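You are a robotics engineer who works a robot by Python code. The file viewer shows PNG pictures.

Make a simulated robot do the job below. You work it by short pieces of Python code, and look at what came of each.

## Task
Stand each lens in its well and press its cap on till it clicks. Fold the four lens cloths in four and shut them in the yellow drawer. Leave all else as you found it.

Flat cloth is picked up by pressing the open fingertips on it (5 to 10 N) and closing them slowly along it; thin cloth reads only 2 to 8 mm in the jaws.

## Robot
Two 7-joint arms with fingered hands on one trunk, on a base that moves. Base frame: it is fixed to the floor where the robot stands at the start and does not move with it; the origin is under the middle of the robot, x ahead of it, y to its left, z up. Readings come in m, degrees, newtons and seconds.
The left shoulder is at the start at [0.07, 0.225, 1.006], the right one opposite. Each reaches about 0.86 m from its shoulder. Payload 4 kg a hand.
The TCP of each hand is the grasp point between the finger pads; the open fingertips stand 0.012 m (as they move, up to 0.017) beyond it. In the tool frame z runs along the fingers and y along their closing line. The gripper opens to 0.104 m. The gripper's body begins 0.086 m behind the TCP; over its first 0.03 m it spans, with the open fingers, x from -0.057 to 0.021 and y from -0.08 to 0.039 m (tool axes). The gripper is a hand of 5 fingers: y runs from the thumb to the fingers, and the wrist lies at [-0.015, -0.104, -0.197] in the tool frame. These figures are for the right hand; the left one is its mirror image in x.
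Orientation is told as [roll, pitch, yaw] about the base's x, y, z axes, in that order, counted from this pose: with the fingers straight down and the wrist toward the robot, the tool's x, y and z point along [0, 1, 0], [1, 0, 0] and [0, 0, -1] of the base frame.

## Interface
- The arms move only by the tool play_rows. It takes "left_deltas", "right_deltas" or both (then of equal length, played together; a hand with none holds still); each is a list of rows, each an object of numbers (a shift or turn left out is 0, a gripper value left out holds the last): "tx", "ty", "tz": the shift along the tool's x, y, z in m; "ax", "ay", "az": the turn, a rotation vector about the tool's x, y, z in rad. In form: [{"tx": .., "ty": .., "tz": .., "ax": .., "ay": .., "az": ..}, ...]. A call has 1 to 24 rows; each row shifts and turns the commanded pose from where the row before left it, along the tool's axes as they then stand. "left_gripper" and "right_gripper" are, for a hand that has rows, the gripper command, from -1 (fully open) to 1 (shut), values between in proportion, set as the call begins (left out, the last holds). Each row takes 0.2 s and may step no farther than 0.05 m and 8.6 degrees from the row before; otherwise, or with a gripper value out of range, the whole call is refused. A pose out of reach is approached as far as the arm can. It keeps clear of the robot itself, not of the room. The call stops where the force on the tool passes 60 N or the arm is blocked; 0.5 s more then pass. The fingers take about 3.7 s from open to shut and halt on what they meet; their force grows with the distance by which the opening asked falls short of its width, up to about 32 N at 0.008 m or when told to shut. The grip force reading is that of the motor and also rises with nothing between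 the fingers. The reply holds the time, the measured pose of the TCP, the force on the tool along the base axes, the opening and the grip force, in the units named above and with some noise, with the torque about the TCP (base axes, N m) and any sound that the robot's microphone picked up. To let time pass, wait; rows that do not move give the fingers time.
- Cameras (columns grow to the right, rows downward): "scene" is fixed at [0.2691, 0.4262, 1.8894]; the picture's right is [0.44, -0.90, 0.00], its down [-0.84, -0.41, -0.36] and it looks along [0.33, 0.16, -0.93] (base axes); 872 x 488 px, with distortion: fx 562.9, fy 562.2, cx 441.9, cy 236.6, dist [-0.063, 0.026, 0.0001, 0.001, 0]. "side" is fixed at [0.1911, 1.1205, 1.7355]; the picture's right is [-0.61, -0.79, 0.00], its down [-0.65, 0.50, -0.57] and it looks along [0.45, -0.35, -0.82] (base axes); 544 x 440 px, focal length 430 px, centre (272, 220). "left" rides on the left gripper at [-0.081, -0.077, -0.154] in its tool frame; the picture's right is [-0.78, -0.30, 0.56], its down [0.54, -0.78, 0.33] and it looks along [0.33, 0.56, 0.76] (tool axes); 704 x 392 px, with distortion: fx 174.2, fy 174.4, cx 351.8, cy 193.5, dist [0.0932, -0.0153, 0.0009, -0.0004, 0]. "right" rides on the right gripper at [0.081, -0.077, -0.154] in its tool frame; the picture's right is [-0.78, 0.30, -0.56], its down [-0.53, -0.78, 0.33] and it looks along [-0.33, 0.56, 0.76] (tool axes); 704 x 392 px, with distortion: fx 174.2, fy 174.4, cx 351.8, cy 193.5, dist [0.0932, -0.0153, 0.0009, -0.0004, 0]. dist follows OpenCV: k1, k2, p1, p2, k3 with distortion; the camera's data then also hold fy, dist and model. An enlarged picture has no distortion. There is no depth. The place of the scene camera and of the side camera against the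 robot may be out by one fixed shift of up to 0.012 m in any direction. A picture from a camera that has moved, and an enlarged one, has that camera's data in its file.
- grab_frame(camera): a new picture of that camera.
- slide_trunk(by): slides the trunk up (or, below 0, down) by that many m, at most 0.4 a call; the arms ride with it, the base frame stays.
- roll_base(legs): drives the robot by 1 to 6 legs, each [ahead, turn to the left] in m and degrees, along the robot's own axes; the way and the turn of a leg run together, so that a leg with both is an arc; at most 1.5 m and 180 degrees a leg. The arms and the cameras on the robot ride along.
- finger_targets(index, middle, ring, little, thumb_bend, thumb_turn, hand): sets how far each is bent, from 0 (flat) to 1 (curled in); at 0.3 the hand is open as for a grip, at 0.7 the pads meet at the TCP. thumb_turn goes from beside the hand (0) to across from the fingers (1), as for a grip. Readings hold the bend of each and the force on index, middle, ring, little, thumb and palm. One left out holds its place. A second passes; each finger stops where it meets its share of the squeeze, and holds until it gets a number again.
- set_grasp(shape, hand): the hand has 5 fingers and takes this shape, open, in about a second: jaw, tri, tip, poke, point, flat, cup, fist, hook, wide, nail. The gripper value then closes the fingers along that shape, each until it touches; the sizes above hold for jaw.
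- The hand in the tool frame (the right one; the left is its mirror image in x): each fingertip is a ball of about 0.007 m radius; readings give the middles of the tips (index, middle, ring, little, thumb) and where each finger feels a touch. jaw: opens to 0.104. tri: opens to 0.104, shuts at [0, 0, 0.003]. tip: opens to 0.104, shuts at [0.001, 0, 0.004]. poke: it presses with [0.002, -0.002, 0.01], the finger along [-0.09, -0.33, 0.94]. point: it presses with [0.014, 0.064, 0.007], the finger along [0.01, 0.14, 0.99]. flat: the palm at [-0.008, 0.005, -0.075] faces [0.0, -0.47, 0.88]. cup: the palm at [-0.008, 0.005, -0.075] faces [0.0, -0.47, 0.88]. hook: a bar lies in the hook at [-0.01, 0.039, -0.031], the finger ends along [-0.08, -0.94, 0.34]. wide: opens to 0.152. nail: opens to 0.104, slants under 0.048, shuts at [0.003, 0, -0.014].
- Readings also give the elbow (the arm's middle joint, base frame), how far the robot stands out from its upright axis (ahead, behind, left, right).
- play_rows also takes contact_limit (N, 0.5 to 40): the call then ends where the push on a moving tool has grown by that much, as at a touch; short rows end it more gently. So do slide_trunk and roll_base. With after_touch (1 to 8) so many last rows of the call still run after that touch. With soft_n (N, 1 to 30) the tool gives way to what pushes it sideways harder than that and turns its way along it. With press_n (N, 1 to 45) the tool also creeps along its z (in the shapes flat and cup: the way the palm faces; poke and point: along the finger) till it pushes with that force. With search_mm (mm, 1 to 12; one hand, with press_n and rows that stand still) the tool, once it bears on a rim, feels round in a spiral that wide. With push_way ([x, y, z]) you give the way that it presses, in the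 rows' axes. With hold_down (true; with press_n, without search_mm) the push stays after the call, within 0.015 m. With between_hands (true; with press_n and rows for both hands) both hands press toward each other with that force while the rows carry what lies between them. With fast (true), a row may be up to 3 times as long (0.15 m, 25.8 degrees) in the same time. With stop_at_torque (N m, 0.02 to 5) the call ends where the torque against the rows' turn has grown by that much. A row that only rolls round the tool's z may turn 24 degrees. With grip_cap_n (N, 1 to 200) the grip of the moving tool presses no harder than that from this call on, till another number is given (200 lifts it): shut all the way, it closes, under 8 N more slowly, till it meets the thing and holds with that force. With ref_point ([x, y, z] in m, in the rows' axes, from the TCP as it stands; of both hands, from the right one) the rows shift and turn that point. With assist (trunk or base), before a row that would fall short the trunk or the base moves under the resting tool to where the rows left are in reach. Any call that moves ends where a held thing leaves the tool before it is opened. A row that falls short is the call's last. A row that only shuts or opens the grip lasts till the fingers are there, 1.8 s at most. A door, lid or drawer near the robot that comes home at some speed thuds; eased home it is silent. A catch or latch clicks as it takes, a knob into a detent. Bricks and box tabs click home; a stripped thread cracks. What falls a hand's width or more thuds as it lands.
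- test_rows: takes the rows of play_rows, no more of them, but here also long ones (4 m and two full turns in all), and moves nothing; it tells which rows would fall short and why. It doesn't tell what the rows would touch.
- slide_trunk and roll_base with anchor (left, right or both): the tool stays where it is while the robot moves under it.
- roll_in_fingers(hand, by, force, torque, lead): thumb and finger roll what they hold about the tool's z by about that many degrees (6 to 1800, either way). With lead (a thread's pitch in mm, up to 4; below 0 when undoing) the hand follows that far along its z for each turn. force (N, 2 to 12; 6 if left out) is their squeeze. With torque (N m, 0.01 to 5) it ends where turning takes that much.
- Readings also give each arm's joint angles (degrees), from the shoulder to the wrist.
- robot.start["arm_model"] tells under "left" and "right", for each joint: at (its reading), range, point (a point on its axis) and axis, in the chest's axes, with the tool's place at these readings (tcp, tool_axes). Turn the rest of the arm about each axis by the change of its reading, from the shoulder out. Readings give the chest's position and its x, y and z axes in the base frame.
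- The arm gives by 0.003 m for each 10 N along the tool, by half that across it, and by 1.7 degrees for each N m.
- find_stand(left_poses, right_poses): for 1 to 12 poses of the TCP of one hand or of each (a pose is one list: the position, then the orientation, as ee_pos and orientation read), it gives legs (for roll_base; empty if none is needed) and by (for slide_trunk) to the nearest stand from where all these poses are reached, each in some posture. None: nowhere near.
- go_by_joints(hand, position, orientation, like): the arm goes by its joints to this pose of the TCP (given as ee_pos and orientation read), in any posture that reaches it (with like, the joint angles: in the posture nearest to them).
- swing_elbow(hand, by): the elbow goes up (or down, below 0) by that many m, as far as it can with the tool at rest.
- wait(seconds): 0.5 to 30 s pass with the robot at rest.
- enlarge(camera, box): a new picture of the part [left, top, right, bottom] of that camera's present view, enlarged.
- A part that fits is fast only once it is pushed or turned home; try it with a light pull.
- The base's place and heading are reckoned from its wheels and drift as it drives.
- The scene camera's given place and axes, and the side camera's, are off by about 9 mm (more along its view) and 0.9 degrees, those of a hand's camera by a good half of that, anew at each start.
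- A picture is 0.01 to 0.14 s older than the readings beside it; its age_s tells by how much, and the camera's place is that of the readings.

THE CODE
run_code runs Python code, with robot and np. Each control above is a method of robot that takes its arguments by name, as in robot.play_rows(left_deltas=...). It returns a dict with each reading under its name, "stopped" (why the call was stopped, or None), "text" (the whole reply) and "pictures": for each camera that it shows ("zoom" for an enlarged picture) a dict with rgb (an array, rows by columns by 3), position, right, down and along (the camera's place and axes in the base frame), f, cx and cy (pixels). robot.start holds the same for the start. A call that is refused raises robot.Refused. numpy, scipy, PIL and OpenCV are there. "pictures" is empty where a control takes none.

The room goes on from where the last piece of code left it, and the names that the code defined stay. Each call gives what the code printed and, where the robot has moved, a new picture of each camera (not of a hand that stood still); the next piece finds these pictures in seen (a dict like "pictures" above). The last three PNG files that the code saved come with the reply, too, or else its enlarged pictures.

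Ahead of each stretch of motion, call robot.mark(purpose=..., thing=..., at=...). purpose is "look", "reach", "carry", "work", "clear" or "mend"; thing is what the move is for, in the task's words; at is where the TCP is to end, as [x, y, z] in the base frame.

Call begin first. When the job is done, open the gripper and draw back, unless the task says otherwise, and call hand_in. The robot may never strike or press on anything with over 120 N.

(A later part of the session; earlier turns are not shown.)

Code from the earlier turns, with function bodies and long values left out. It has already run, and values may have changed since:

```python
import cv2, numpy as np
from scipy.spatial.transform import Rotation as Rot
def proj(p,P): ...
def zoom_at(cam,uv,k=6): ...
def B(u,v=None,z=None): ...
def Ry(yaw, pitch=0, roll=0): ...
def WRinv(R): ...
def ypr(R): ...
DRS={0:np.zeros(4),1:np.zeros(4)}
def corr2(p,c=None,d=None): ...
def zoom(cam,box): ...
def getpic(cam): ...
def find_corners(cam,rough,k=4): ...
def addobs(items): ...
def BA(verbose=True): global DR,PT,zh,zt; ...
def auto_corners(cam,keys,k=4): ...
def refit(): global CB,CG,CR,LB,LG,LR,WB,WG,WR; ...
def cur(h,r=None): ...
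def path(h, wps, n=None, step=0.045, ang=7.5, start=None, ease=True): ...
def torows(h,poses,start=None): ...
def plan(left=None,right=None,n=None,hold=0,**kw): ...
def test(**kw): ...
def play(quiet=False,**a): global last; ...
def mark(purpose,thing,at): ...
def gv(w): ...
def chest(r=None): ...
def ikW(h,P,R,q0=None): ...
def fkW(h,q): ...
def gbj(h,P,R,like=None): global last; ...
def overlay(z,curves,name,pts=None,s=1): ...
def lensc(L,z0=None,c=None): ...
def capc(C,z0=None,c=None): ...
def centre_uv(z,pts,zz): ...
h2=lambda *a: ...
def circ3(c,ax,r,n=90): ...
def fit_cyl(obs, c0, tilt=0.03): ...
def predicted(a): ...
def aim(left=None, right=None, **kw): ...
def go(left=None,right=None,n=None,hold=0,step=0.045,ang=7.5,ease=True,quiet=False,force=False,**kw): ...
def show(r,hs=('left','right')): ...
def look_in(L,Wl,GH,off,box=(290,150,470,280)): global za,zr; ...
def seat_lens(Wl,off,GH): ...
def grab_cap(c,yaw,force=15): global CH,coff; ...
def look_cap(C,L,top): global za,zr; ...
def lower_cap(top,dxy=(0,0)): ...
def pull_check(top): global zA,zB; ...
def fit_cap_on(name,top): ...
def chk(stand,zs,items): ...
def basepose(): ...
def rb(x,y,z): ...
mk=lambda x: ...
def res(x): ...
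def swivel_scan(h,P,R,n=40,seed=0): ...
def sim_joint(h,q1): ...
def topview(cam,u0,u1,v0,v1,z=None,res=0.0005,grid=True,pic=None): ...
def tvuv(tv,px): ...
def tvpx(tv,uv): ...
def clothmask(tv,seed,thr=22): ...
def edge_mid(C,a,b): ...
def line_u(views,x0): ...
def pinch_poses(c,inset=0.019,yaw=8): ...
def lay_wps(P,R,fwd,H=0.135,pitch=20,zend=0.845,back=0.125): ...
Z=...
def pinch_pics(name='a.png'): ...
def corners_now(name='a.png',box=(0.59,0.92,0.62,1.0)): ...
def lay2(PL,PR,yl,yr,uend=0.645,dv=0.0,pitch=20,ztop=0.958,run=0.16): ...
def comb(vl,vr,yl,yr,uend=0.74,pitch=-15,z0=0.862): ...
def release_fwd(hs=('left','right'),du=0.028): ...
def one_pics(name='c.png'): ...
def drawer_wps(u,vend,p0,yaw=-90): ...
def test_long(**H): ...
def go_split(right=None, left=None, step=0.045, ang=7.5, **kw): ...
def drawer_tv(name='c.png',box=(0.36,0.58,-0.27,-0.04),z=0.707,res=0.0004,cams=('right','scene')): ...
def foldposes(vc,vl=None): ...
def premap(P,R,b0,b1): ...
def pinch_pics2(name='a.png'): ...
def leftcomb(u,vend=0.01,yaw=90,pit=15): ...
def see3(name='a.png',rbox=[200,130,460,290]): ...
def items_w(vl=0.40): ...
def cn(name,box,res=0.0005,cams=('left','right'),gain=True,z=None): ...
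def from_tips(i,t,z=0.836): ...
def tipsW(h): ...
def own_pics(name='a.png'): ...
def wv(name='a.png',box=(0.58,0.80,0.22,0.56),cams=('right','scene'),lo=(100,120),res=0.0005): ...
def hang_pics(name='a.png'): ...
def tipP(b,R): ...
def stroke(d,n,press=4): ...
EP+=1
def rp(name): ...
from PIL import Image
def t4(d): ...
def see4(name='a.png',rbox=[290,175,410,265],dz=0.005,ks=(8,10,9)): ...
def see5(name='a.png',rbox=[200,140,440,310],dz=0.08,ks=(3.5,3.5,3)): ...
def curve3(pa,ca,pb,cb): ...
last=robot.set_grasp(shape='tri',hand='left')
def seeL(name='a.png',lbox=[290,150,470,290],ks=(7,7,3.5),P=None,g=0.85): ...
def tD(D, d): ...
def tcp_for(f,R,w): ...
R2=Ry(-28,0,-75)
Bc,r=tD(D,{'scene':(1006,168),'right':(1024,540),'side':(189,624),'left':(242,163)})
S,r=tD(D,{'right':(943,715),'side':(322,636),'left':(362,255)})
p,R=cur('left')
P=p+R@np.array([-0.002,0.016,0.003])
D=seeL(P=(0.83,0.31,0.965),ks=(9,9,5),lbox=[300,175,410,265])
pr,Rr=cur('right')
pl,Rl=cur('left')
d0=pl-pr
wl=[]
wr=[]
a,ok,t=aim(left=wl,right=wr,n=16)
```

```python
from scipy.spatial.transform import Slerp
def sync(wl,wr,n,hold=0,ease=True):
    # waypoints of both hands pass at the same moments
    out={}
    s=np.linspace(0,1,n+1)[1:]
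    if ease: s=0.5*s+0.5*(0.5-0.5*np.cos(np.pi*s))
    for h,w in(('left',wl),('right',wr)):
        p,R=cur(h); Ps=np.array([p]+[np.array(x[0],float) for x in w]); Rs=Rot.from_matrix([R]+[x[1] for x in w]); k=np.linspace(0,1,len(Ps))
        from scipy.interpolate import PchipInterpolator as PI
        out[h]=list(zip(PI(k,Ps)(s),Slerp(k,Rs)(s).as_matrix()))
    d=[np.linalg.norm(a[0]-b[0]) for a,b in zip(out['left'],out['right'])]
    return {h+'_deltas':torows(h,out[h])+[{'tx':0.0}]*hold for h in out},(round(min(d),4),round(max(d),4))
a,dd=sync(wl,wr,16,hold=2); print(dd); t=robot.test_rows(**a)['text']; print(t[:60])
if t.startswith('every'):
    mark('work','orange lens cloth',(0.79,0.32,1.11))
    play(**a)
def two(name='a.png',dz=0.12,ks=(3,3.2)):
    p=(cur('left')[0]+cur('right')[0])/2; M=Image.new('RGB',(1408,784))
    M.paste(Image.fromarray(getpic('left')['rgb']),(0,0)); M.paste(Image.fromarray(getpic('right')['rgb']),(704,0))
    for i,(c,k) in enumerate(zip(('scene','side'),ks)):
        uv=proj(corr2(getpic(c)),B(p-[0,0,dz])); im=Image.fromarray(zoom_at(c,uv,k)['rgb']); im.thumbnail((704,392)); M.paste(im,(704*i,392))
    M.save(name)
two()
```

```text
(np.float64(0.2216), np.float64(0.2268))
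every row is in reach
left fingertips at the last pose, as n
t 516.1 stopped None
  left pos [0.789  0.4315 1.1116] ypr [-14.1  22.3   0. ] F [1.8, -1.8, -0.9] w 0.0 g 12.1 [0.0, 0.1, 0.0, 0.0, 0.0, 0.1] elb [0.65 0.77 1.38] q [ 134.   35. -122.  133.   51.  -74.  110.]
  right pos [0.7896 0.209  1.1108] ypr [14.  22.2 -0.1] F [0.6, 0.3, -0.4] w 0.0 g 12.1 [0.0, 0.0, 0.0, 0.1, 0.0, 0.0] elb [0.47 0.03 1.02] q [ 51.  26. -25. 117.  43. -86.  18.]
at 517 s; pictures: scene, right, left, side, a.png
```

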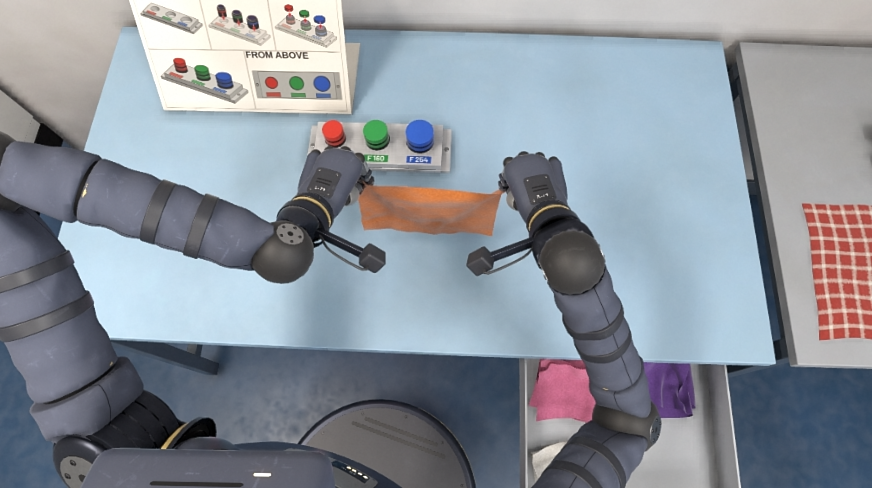

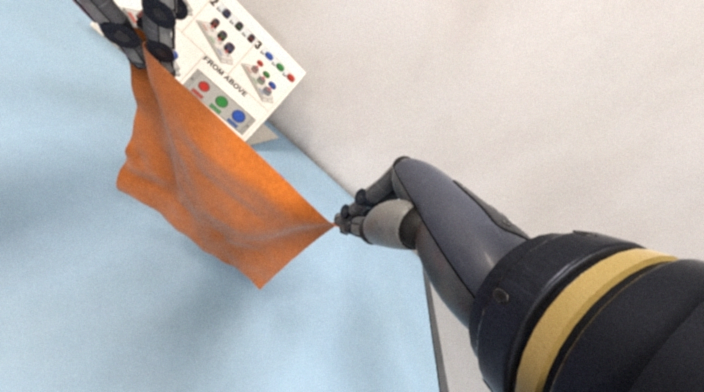

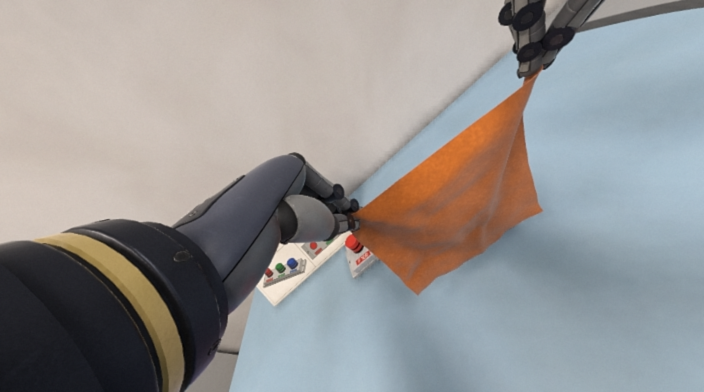

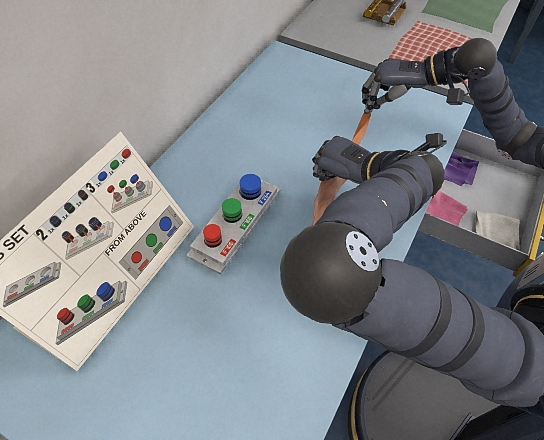

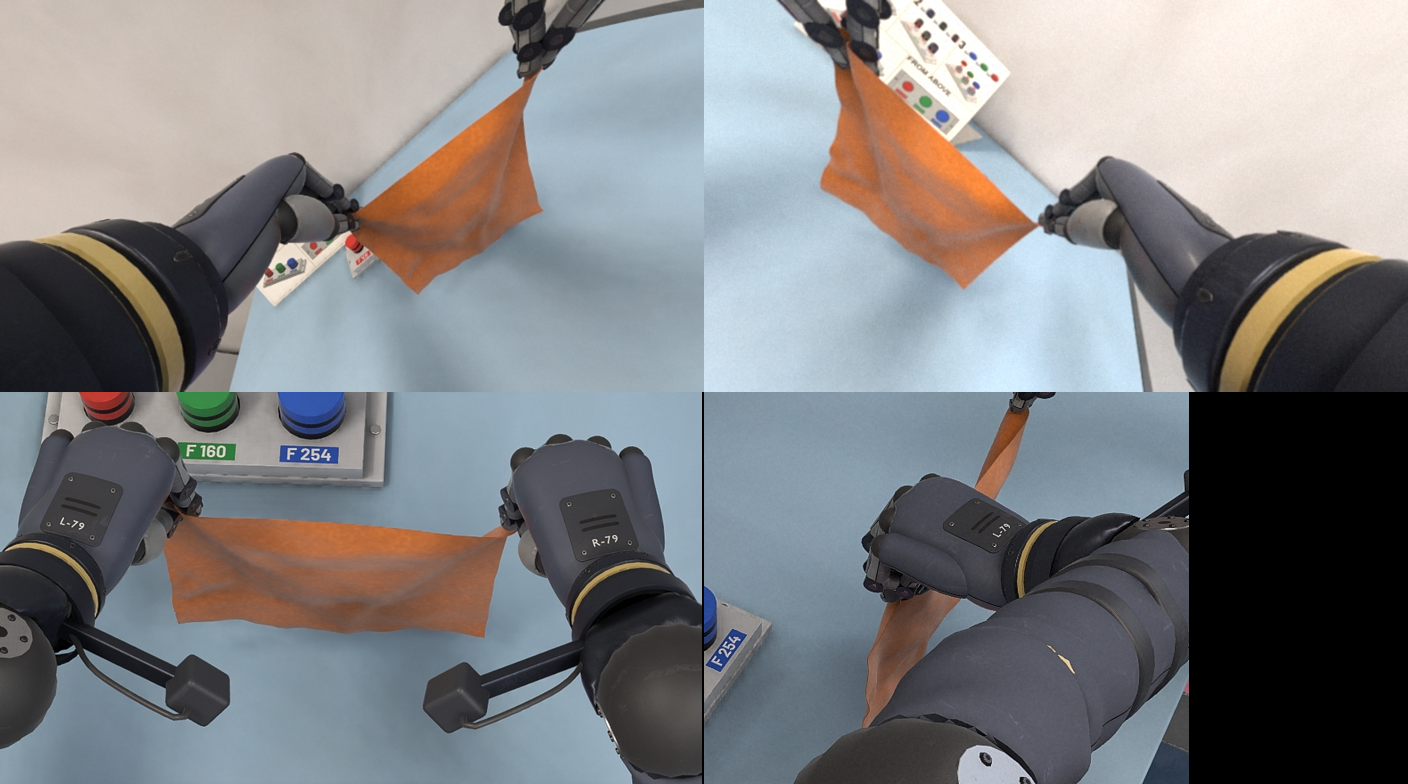

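```python
mark('carry','orange lens cloth',(0.656,0.36,1.11))
last=robot.roll_base(legs=[[-0.14,0]]); show(last,['left','right'])
EP+=1; DRS[EP]=DRS[EP-1].copy(); DR=DRS[EP]
print(basepose(), chest()[0])
vl,vr=0.472,0.248
wl=[((0.585,vl,1.09),Ry(-14,14)),((0.545,vl,1.02),Ry(-13,5)),((0.545,vl,0.935),Ry(-12,0))]
wr=[((0.585,vr,1.09),Ry(14,14)),((0.545,vr,1.02),Ry(13,5)),((0.545,vr,0.935),Ry(12,0))]
a,dd=sync(wl,wr,12,hold=1); print(dd); t=robot.test_rows(**a)['text']; print('\n'.join(l for l in t.split('\n') if 'fingertips' not in l))
```

```text
t 518.3 stopped None
  left pos [0.6538 0.4721 1.1122] ypr [-14.1  22.4  -0.1] F [-1.7, -0.2, -1.0] w 0.0 g 11.7 [0.0, 0.1, 0.0, 0.0, 0.0, 0.0] elb [0.52 0.81 1.38] q [ 134.   35. -122.  133.   51.  -73.  110.]
  right pos [0.654  0.25   1.1116] ypr [14.  22.2 -0.1] F [-0.6, -0.2, -0.3] w 0.0 g 12.2 [0.1, 0.1, 0.0, 0.0, 0.1, 0.1] elb [0.33 0.07 1.02] q [ 51.  26. -25. 117.  43. -86.  18.]
[  0.1379   0.5037 -16.6902] [0.1354 0.5101 1.1937]
(np.float64(0.2225), np.float64(0.224))
every row is in reach
at 519 s; pictures: scene, right, left, side
```

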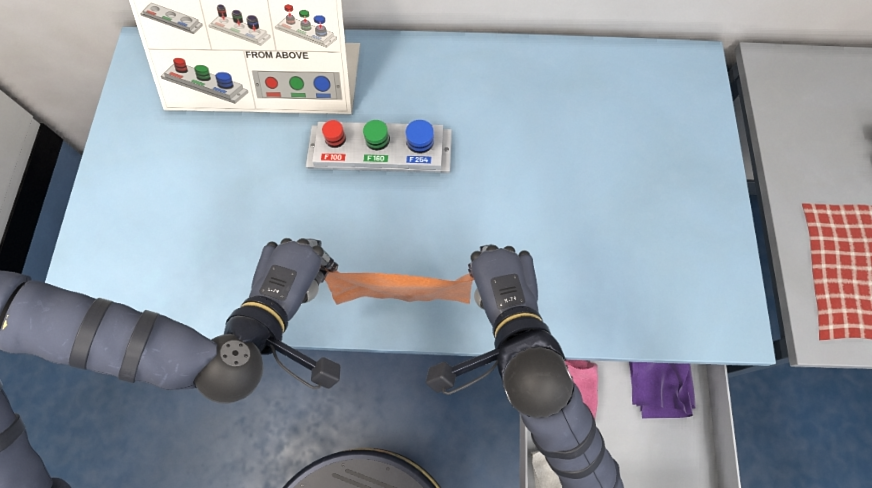

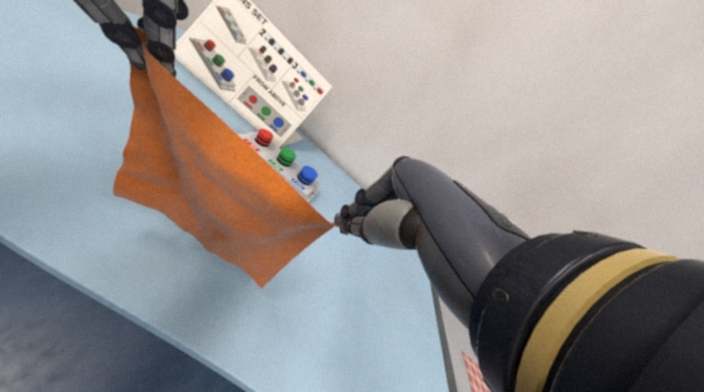

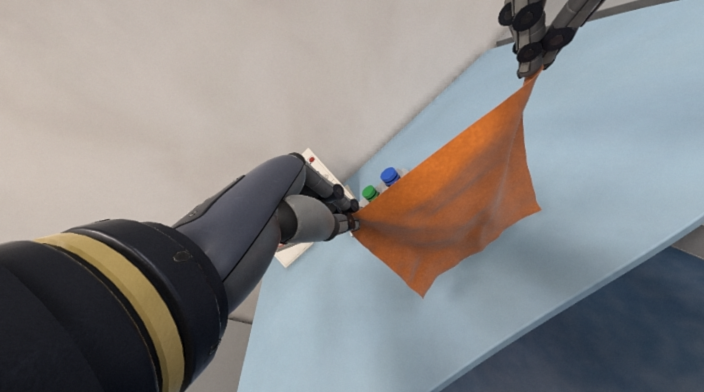

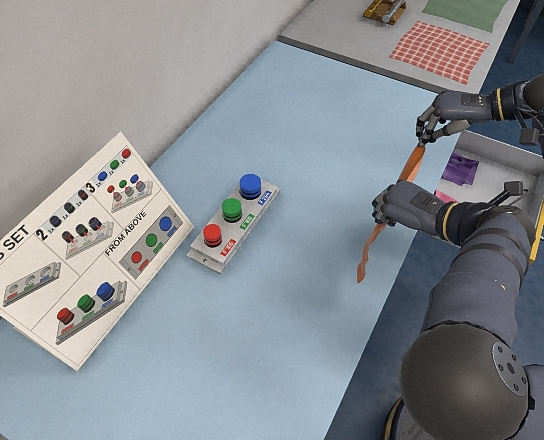

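```python
vl,vr=0.473,0.248
wl=[((0.59,vl,1.095),Ry(-14,15)),((0.55,vl,1.03),Ry(-13,7)),((0.548,vl,0.93),Ry(-12,0))]
wr=[((0.59,vr,1.095),Ry(14,15)),((0.55,vr,1.03),Ry(13,7)),((0.548,vr,0.93),Ry(12,0))]
wl2=[((0.60,vl,0.88),Ry(-12,0)),((0.69,vl,0.868),Ry(-12,3)),((0.78,vl,0.866),Ry(-12,8)),((0.868,vl+0.0005,0.866),Ry(-12,14))]
wr2=[((0.602,vr,0.882),Ry(12,0)),((0.695,vr,0.868),Ry(12,3)),((0.787,vr,0.866),Ry(12,8)),((0.876,vr,0.866),Ry(12,14))]
print(test_long(left=wl+wl2,right=wr+wr2))
```

```text
every row is in reach
at 521 s; pictures: scene, side
```

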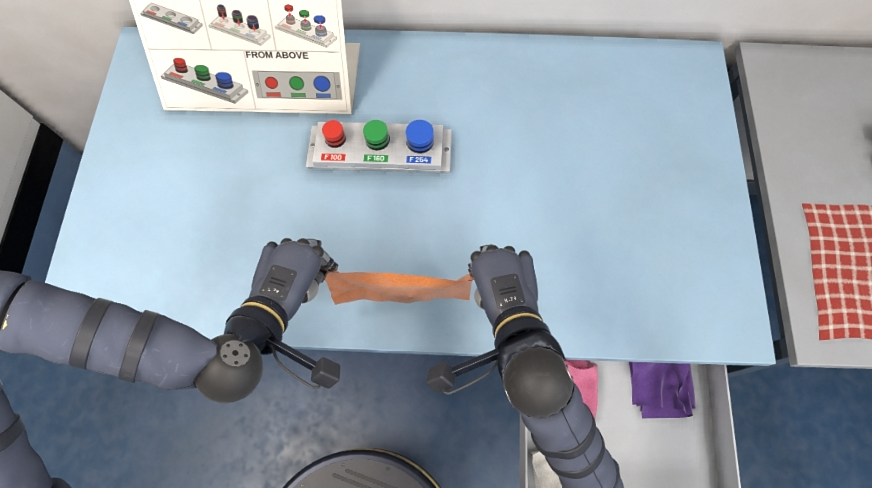

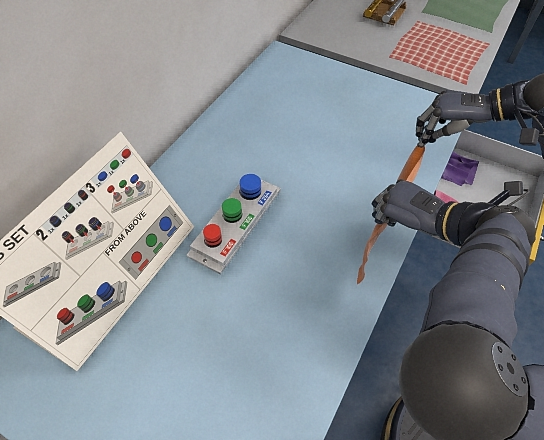

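```python
vl,vr=0.471,0.249
wl=[((0.59,vl,1.095),Ry(-14,15)),((0.55,vl,1.03),Ry(-13,7)),((0.548,vl,0.93),Ry(-12,0))]
wr=[((0.59,vr,1.095),Ry(14,15)),((0.55,vr,1.03),Ry(13,7)),((0.548,vr,0.935),Ry(12,0))]
mark('work','orange lens cloth',(0.548,0.36,0.93))
a,dd=sync(wl,wr,12); print(dd); play(**a)
if last['stopped'] is None:
    wl2=[((0.60,vl,0.88),Ry(-12,0)),((0.69,vl+0.001,0.868),Ry(-12,3)),((0.78,vl+0.002,0.866),Ry(-12,8)),((0.868,vl+0.002,0.866),Ry(-12,14))]
    wr2=[((0.603,vr,0.882),Ry(12,0)),((0.696,vr-0.001,0.868),Ry(12,3)),((0.788,vr-0.002,0.866),Ry(12,8)),((0.877,vr-0.002,0.866),Ry(12,14))]
    a,dd=sync(wl2,wr2,18,hold=1); print(dd); t=robot.test_rows(**a)['text']; print(t[:40])
    if t.startswith('every'):
        mark('work','orange lens cloth',(0.872,0.36,0.866)); play(**a)
cn('a.png',(0.59,0.92,0.20,0.52),res=0.0007,cams=('left','right','scene'))
```

```text
(np.float64(0.222), np.float64(0.2221))
t 524.1 stopped None
  left pos [0.5492 0.4708 0.9293] ypr [-12.3   0.2  -0.1] F [0.8, 0.7, -1.4] w 0.0 g 11.9 [0.0, 0.0, 0.0, 0.0, 0.0, 0.1] elb [0.58 0.73 1.31] q [ 113.   22. -128.  136.   50.  -74.  129.]
  right pos [0.5493 0.2486 0.9341] ypr [11.9  0.1  0.2] F [-0.1, 0.1, -0.9] w 0.0 g 12.2 [0.1, 0.0, 0.1, 0.0, 0.0, 0.1] elb [0.24 0.06 0.96] q [ 31.  35. -32. 127.  40. -91.  23.]
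(np.float64(0.2219), np.float64(0.2262))
every row is in reach
left fingertips at
t 528.8 stopped None
  left pos [0.8679 0.4747 0.8647] ypr [-11.8  13.9   0.2] F [-1.5, -1.4, 0.1] w 0.0 g 11.9 [0.0, 0.0, 0.0, 0.0, 0.1, 0.0] elb [0.6  0.75 1.19] q [  92.   28. -123.   79.   34.  -44.   97.]
  right pos [0.8768 0.2475 0.8667] ypr [12.3 13.9 -0.2] F [0.5, 0.8, -0.9] w 0.0 g 11.5 [0.1, 0.0, 0.1, 0.0, 0.1, 0.0] elb [0.42 0.19 1.04] q [ 61.   1. -36.  37.  42. -41. -14.]
at 529 s; pictures: scene, right, left, side, a.png
```

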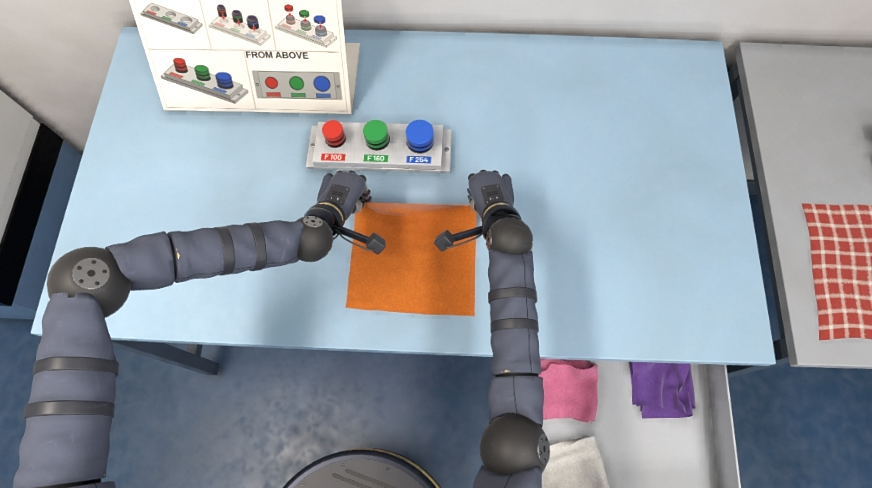

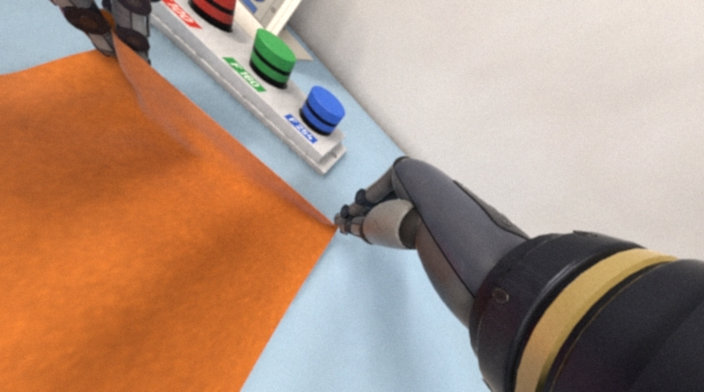

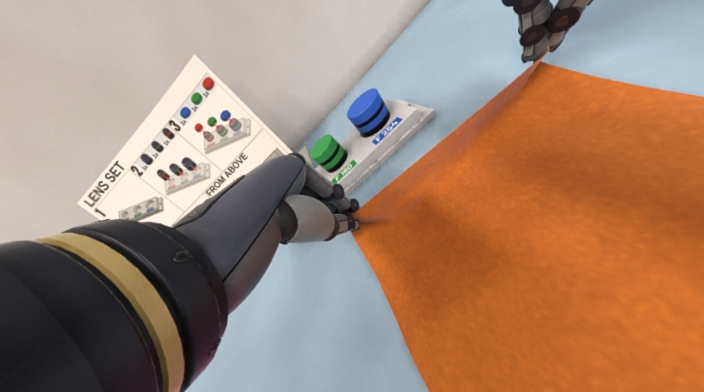

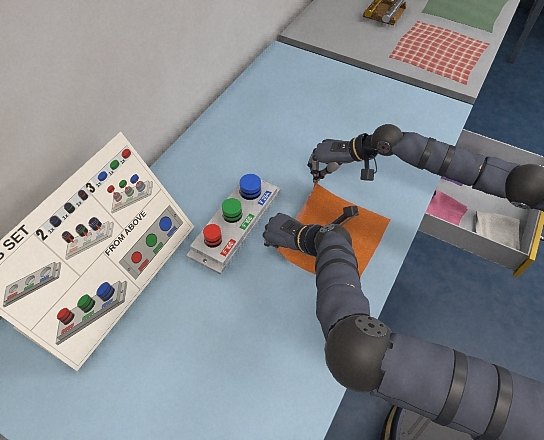

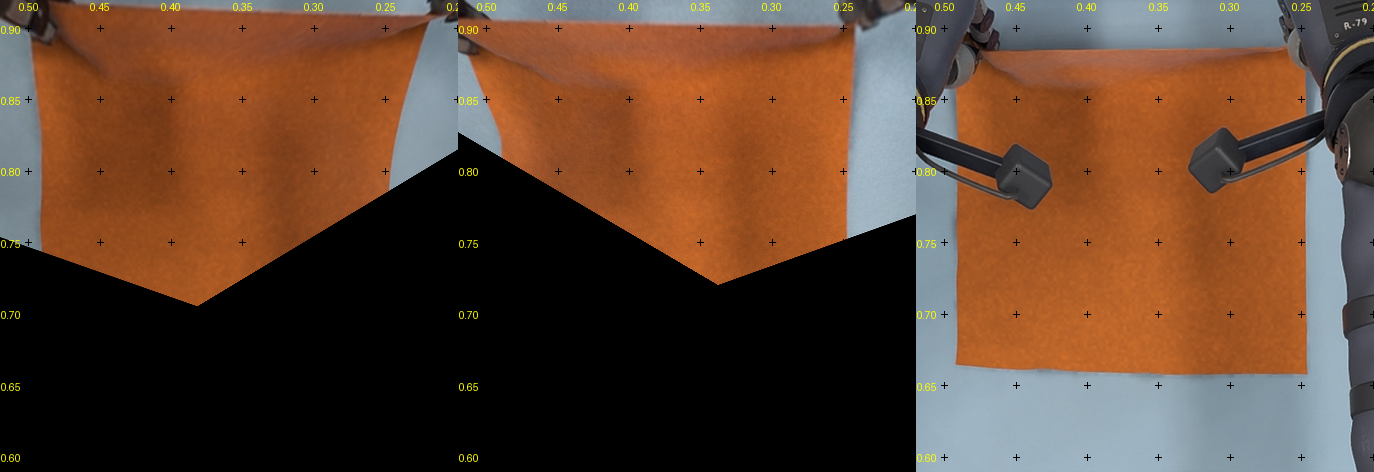

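```python
wl=[((0.845,0.474,0.90),Ry(-12,15)),((0.79,0.474,0.922),Ry(-12,18)),((0.733,0.4745,0.888),Ry(-12,21)),((0.686,0.475,0.845),Ry(-12,22))]
wr=[((0.850,0.249,0.903),Ry(12,15)),((0.787,0.249,0.928),Ry(12,18)),((0.722,0.249,0.892),Ry(12,21)),((0.668,0.249,0.845),Ry(12,22))]
a,dd=sync(wl,wr,15,hold=1); print(dd); t=robot.test_rows(**a)['text']; print(t[:40])
if t.startswith('every'):
    mark('work','orange lens cloth',(0.677,0.362,0.845)); play(**a)
cn('a.png',(0.62,0.83,0.21,0.53),res=0.0007,cams=('left','right','scene'))
own_pics('b.png')
```

```text
(np.float64(0.2251), np.float64(0.2268))
every row is in reach
left fingertips at
t 532.6 stopped None
  left pos [0.6865 0.4755 0.8454] ypr [-11.9  22.   -0. ] F [-0.1, -0.3, -1.3] w 0.0 g 12.0 [0.1, 0.1, 0.0, 0.0, 0.0, 0.1] elb [0.59 0.78 1.16] q [  85.   32. -126.  116.    7.  -80.  121.]
  right pos [0.6689 0.2496 0.8444] ypr [11.7 22.1 -0.1] F [1.5, 1.0, -1.1] w 0.0 g 11.7 [0.0, 0.1, 0.0, 0.0, 0.0, 0.0] elb [0.22 0.11 0.92] q [ 20.  26. -32. 104.  25. -48.  10.]
at 533 s; pictures: scene, right, left, side, a.png, b.png
```

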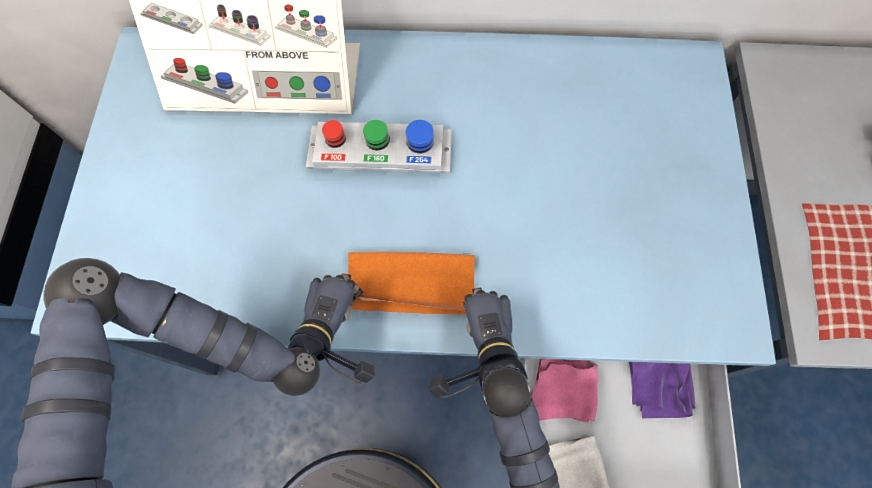

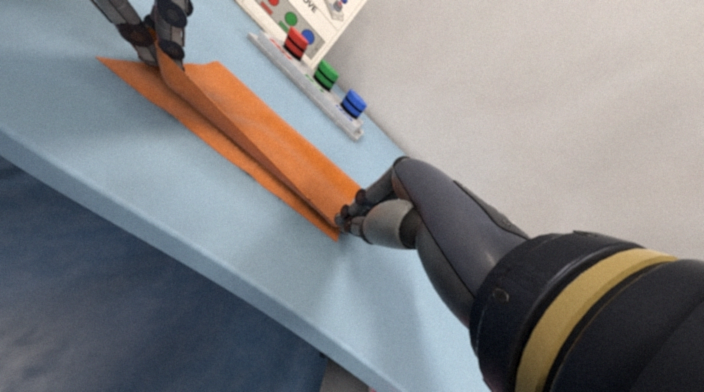

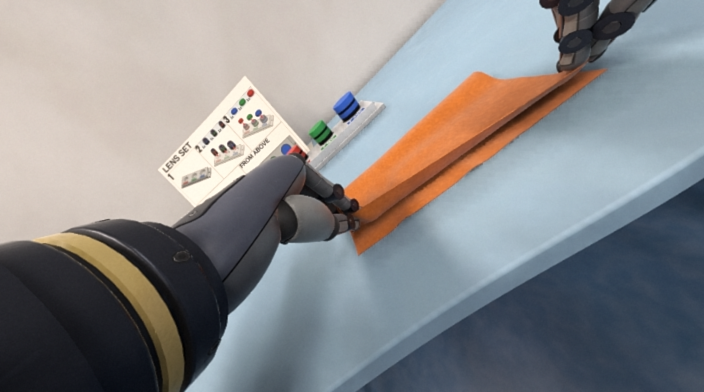

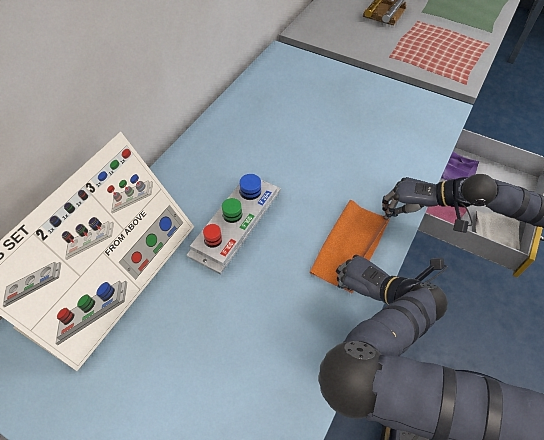

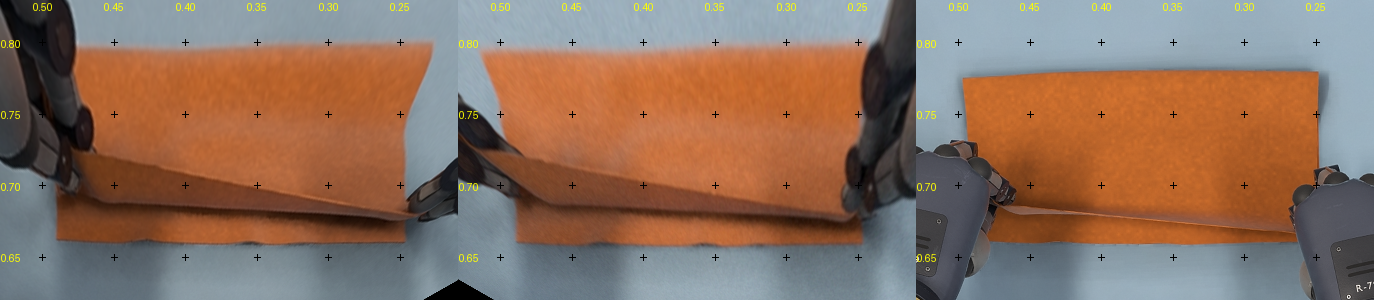

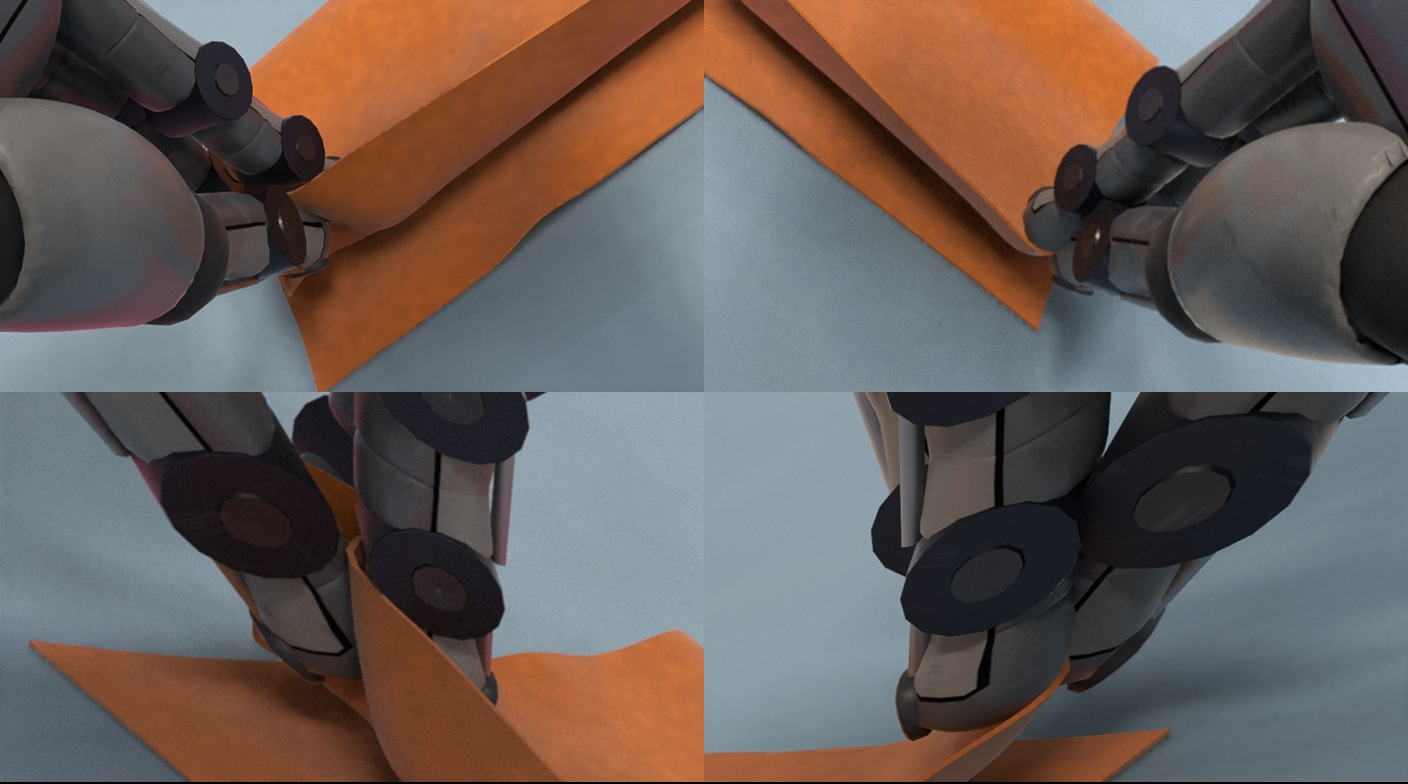

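```python
mark('clear','orange lens cloth',(0.655,0.362,0.87))
go(left=[((0.6875,0.4755,0.841),None)],right=[((0.667,0.2496,0.839),None)],n=1,quiet=True)
play(left_deltas=Z,right_deltas=Z,left_gripper=gv(0.022),right_gripper=gv(0.022),quiet=True)
go(left=[((0.658,0.478,0.840),None),((0.645,0.482,0.865),None)],right=[((0.655,0.248,0.842),None),((0.648,0.245,0.868),None)],step=0.012)
cn('a.png',(0.62,0.83,0.21,0.53),res=0.0007,cams=('left','right','scene'))
own_pics('b.png')
```

```text
t 536.7 stopped None
  left pos [0.6452 0.4823 0.8655] ypr [-11.8  22.   -0. ] F [-0.2, -1.9, -1.8] w 0.0232 g 0.1 [0.0, 0.0, 0.1, 0.1, 0.0, 0.0] elb [0.59 0.78 1.16] q [  85.   33. -125.  125.    7.  -88.  121.]
  right pos [0.648  0.245  0.8677] ypr [11.7 22.1 -0.1] F [0.8, -0.2, -0.5] w 0.0223 g 0.1 [0.0, 0.1, 0.0, 0.0, 0.0, 0.0] elb [0.2  0.1  0.92] q [ 19.  29. -30. 111.  26. -51.  12.]
at 537 s; pictures: scene, right, left, side, a.png, b.png
```

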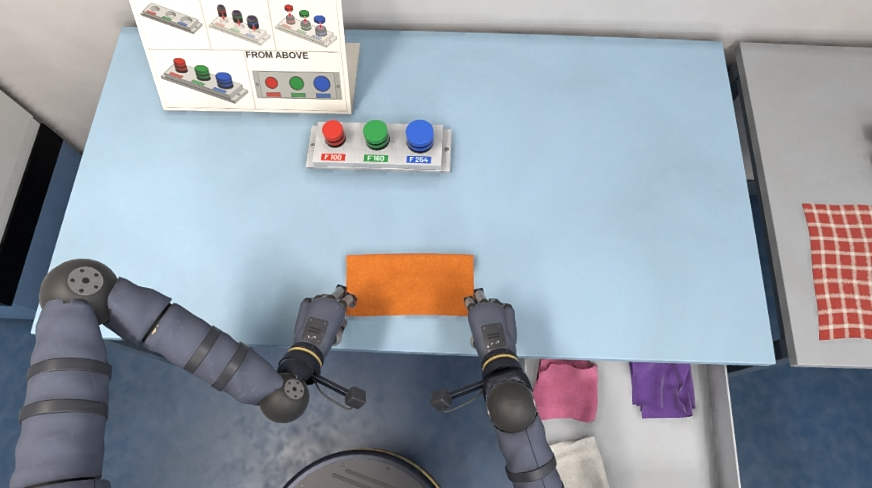

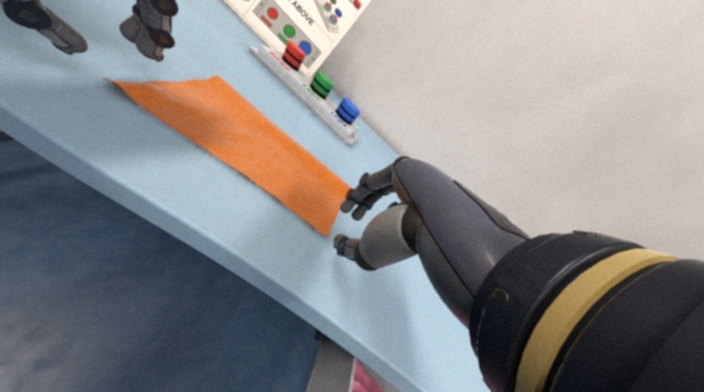

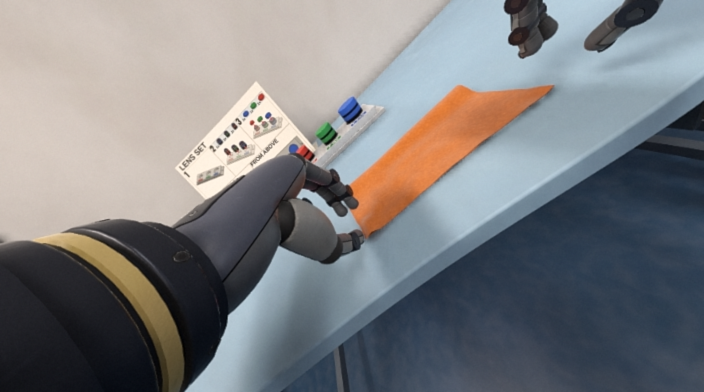

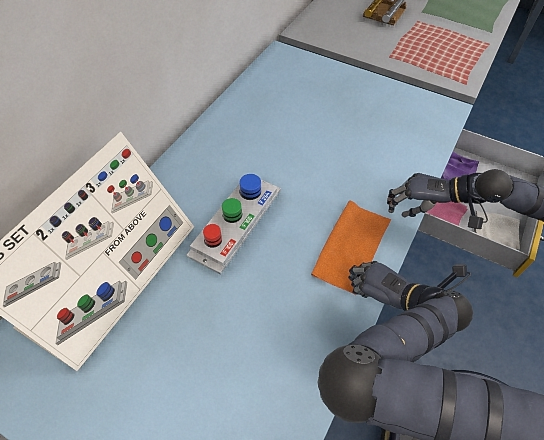

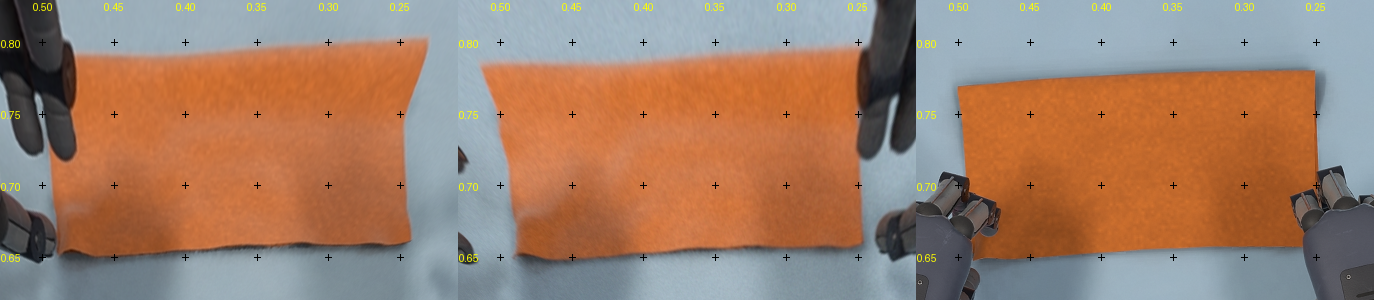

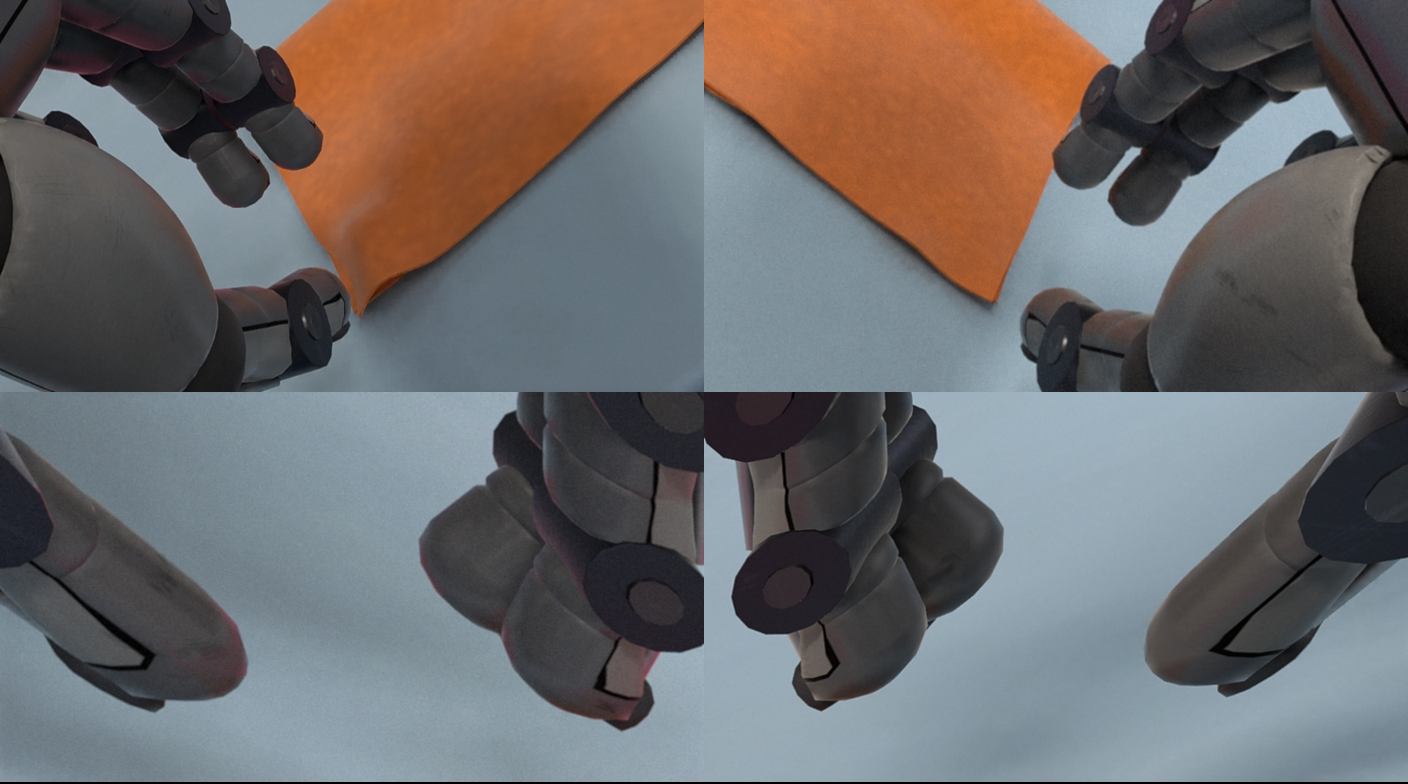

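```python
wl=[((0.62,0.54,0.93),Ry(-15,20)),((0.58,0.68,0.98),Ry(-15,20))]
for yaw in (92,99):
    wr=[((0.66,0.27,0.92),Ry(40,14)),((0.70,0.35,0.91),Ry(80,3)),((0.716,0.372,0.88),Ry(yaw,0)),((0.716,0.372,0.836),Ry(yaw,0))]
    print(yaw,test_long(left=wl+[wl[-1]]*2,right=wr))
    q=None
    for P,R_ in wr:
        q,e,a_,el=ikW('right',P,R_,q); print('   ',q.round(),round(e,3),round(a_,1),el.round(2))
def rightcomb(u,vend=-0.11,pit=10,yaw=-90):
    return [((u,-0.32,0.835),Ry(yaw,pit*0.4)),((u,-0.265,0.808),Ry(yaw,pit*0.7)),((u,-0.22,0.803),Ry(yaw,pit)),((u,-0.183,0.772),Ry(yaw,pit)),((u,-0.15,0.735),Ry(yaw,pit)),((u,vend,0.723),Ry(yaw,pit))]
wc=[((0.716,0.372,0.965),Ry(99,0)),((0.62,0.15,0.98),Ry(45,0)),((0.52,-0.08,0.98),Ry(-15,0)),((0.42,-0.27,0.97),Ry(-65,0)),((0.385,-0.335,0.93),Ry(-90,0))]+rightcomb(0.385)
for P,R_ in wc:
    q,e,a_,el=ikW('right',P,R_,q); print('   ',np.round(P,3),q.round(),round(e,3),round(a_,1),el.round(2))
```

```text
92 left hand would fall short: row 2, 3, 4 (row 2: joint 4 at its end (1 is at the shoulder); short by 0.135 m and 0.0 degrees; the last pose is in reach with the trunk moved by 0.15 m; with assist the robot looks for a place from which the rows are in reach)
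    [ 44.  36. -45.  99.  68. -57. -15.] 0.0 0.0 [0.28 0.04 1.01]
    [ 66.  15. -62.  64.  93. -75. -58.] 0.0 0.0 [0.41 0.12 1.07]
    [ 70.   4. -67.  45.  96. -79. -76.] 0.0 0.0 [0.44 0.18 1.09]
    [ 66.   2. -66.  39.  94. -77. -81.] 0.0 0.0 [0.44 0.19 1.07]
99 left hand would fall short: row 2, 3, 4 (row 2: joint 4 at its end (1 is at the shoulder); short by 0.135 m and 0.0 degrees; the last pose is in reach with the trunk moved by 0.15 m; with assist the robot looks for a place from which the rows are in reach)
    [ 44.  36. -45.  99.  68. -57. -15.] 0.0 0.0 [0.28 0.04 1.01]
    [ 66.  15. -62.  64.  93. -75. -58.] 0.0 0.0 [0.41 0.12 1.07]
    [ 71.   0. -67.  37.  98. -84. -85.] 0.0 0.0 [0.45 0.2  1.1 ]
    [ 69.  -3. -66.  30.  95. -82. -91.] 0.0 0.0 [0.44 0.22 1.08]
    [0.716 0.372 0.965] [ 79.   3. -69.  44. 104. -88. -77.] 0.0 0.0 [0.45 0.18 1.14]
    [0.62 0.15 0.98] [ 69.  52. -63.  94.  93. -67. -26.] 0.0 0.0 [ 0.26 -0.02  1.12]
    [ 0.52 -0.08  0.98] [ 60.  82. -59. 101.  74. -56.  20.] 0.0 0.0 [ 0.1  -0.05  1.17]
    [ 0.42 -0.27  0.97] [ 56.  86. -58.  82.  60. -62.  52.] 0.0 0.0 [ 0.08 -0.05  1.18]
    [ 0.385 -0.335  0.93 ] [ 55.  79. -58.  66.  51. -68.  67.] 0.0 0.0 [ 0.12 -0.05  1.16]
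    [ 0.385 -0.32   0.835] [ 43.  75. -60.  67.  43. -58.  82.] 0.0 0.0 [ 0.12 -0.05  1.13]
    [ 0.385 -0.265  0.808] [ 33.  77. -58.  81.  33. -62.  98.] 0.0 0.0 [ 0.1  -0.05  1.12]
    [ 0.385 -0.22   0.803] [ 26.  77. -53.  91.  26. -70. 107.] 0.0 0.0 [ 0.1  -0.05  1.12]
    [ 0.385 -0.183  0.772] [ 18.  73. -48.  94.  20. -74. 111.] 0.0 0.0 [ 0.09 -0.04  1.09]
    [ 0.385 -0.15   0.735] [  9.  65. -40.  94.  12. -77. 112.] 0.0 0.0 [ 0.09 -0.02  1.05]
    [ 0.385 -0.11   0.723] [  2.  58. -31.  98.   5. -82. 109.] 0.0 0.0 [0.08 0.   1.01]
at 537 s; pictures: scene, side
```

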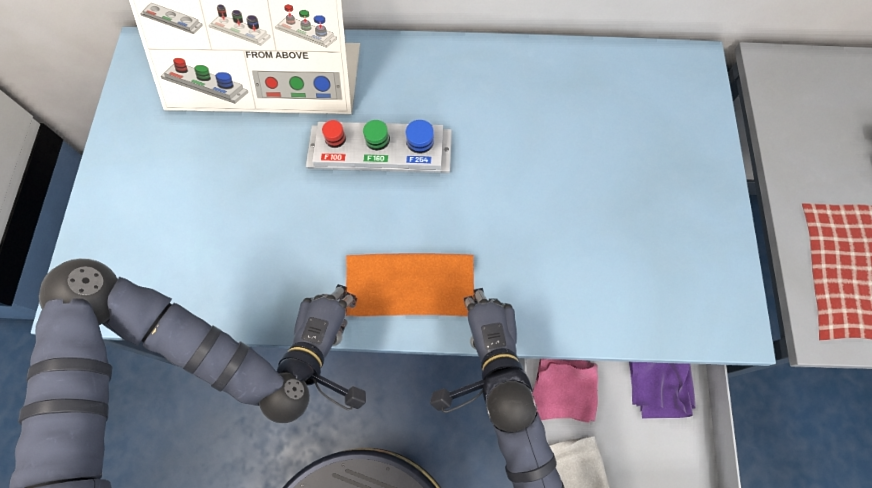

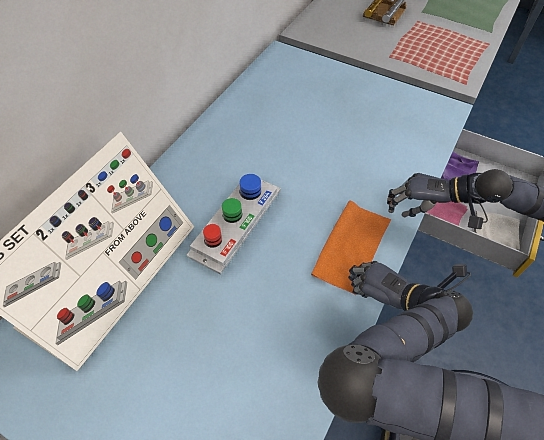

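```python
wl=[((0.67,0.53,0.91),Ry(-15,20)),((0.72,0.66,0.94),Ry(-20,18))]
wr=[((0.665,0.275,0.91),Ry(42,13)),((0.70,0.35,0.905),Ry(82,2)),((0.715,0.372,0.862),Ry(97,0))]
mark('reach','orange lens cloth',(0.715,0.372,0.839))
go(left=wl,right=wr,right_gripper=gv(0.056),hold=1)
print(tipsW('right').round(4))
cn('a.png',(0.62,0.83,0.21,0.53),res=0.0006,cams=('right','scene'))
```

```text
t 540.3 stopped None
  left pos [0.7197 0.6599 0.9406] ypr [-20.2  17.8  -0.1] F [-1.1, -1.4, -1.5] w 0.0232 g 0.1 [0.0, 0.0, 0.0, 0.0, 0.1, 0.0] elb [0.44 0.99 1.2 ] q [ 102.   79. -124.  127.   20.  -44.   80.]
  right pos [0.7152 0.3719 0.8618] ypr [97.1  0.1  0.2] F [0.8, -1.3, -0.8] w 0.0549 g 0.1 [0.0, 0.1, 0.0, 0.0, 0.0, 0.0] elb [0.44 0.21 1.07] q [ 66.  -1. -53.  38.  84. -87. -84.]
[[0.7021 0.4049 0.8583]
 [0.7195 0.4084 0.8581]
 [0.7407 0.3677 0.9163]
 [0.7528 0.3682 0.9243]
 [0.7198 0.3368 0.8586]]
at 540 s; pictures: scene, right, left, side, a.png
```

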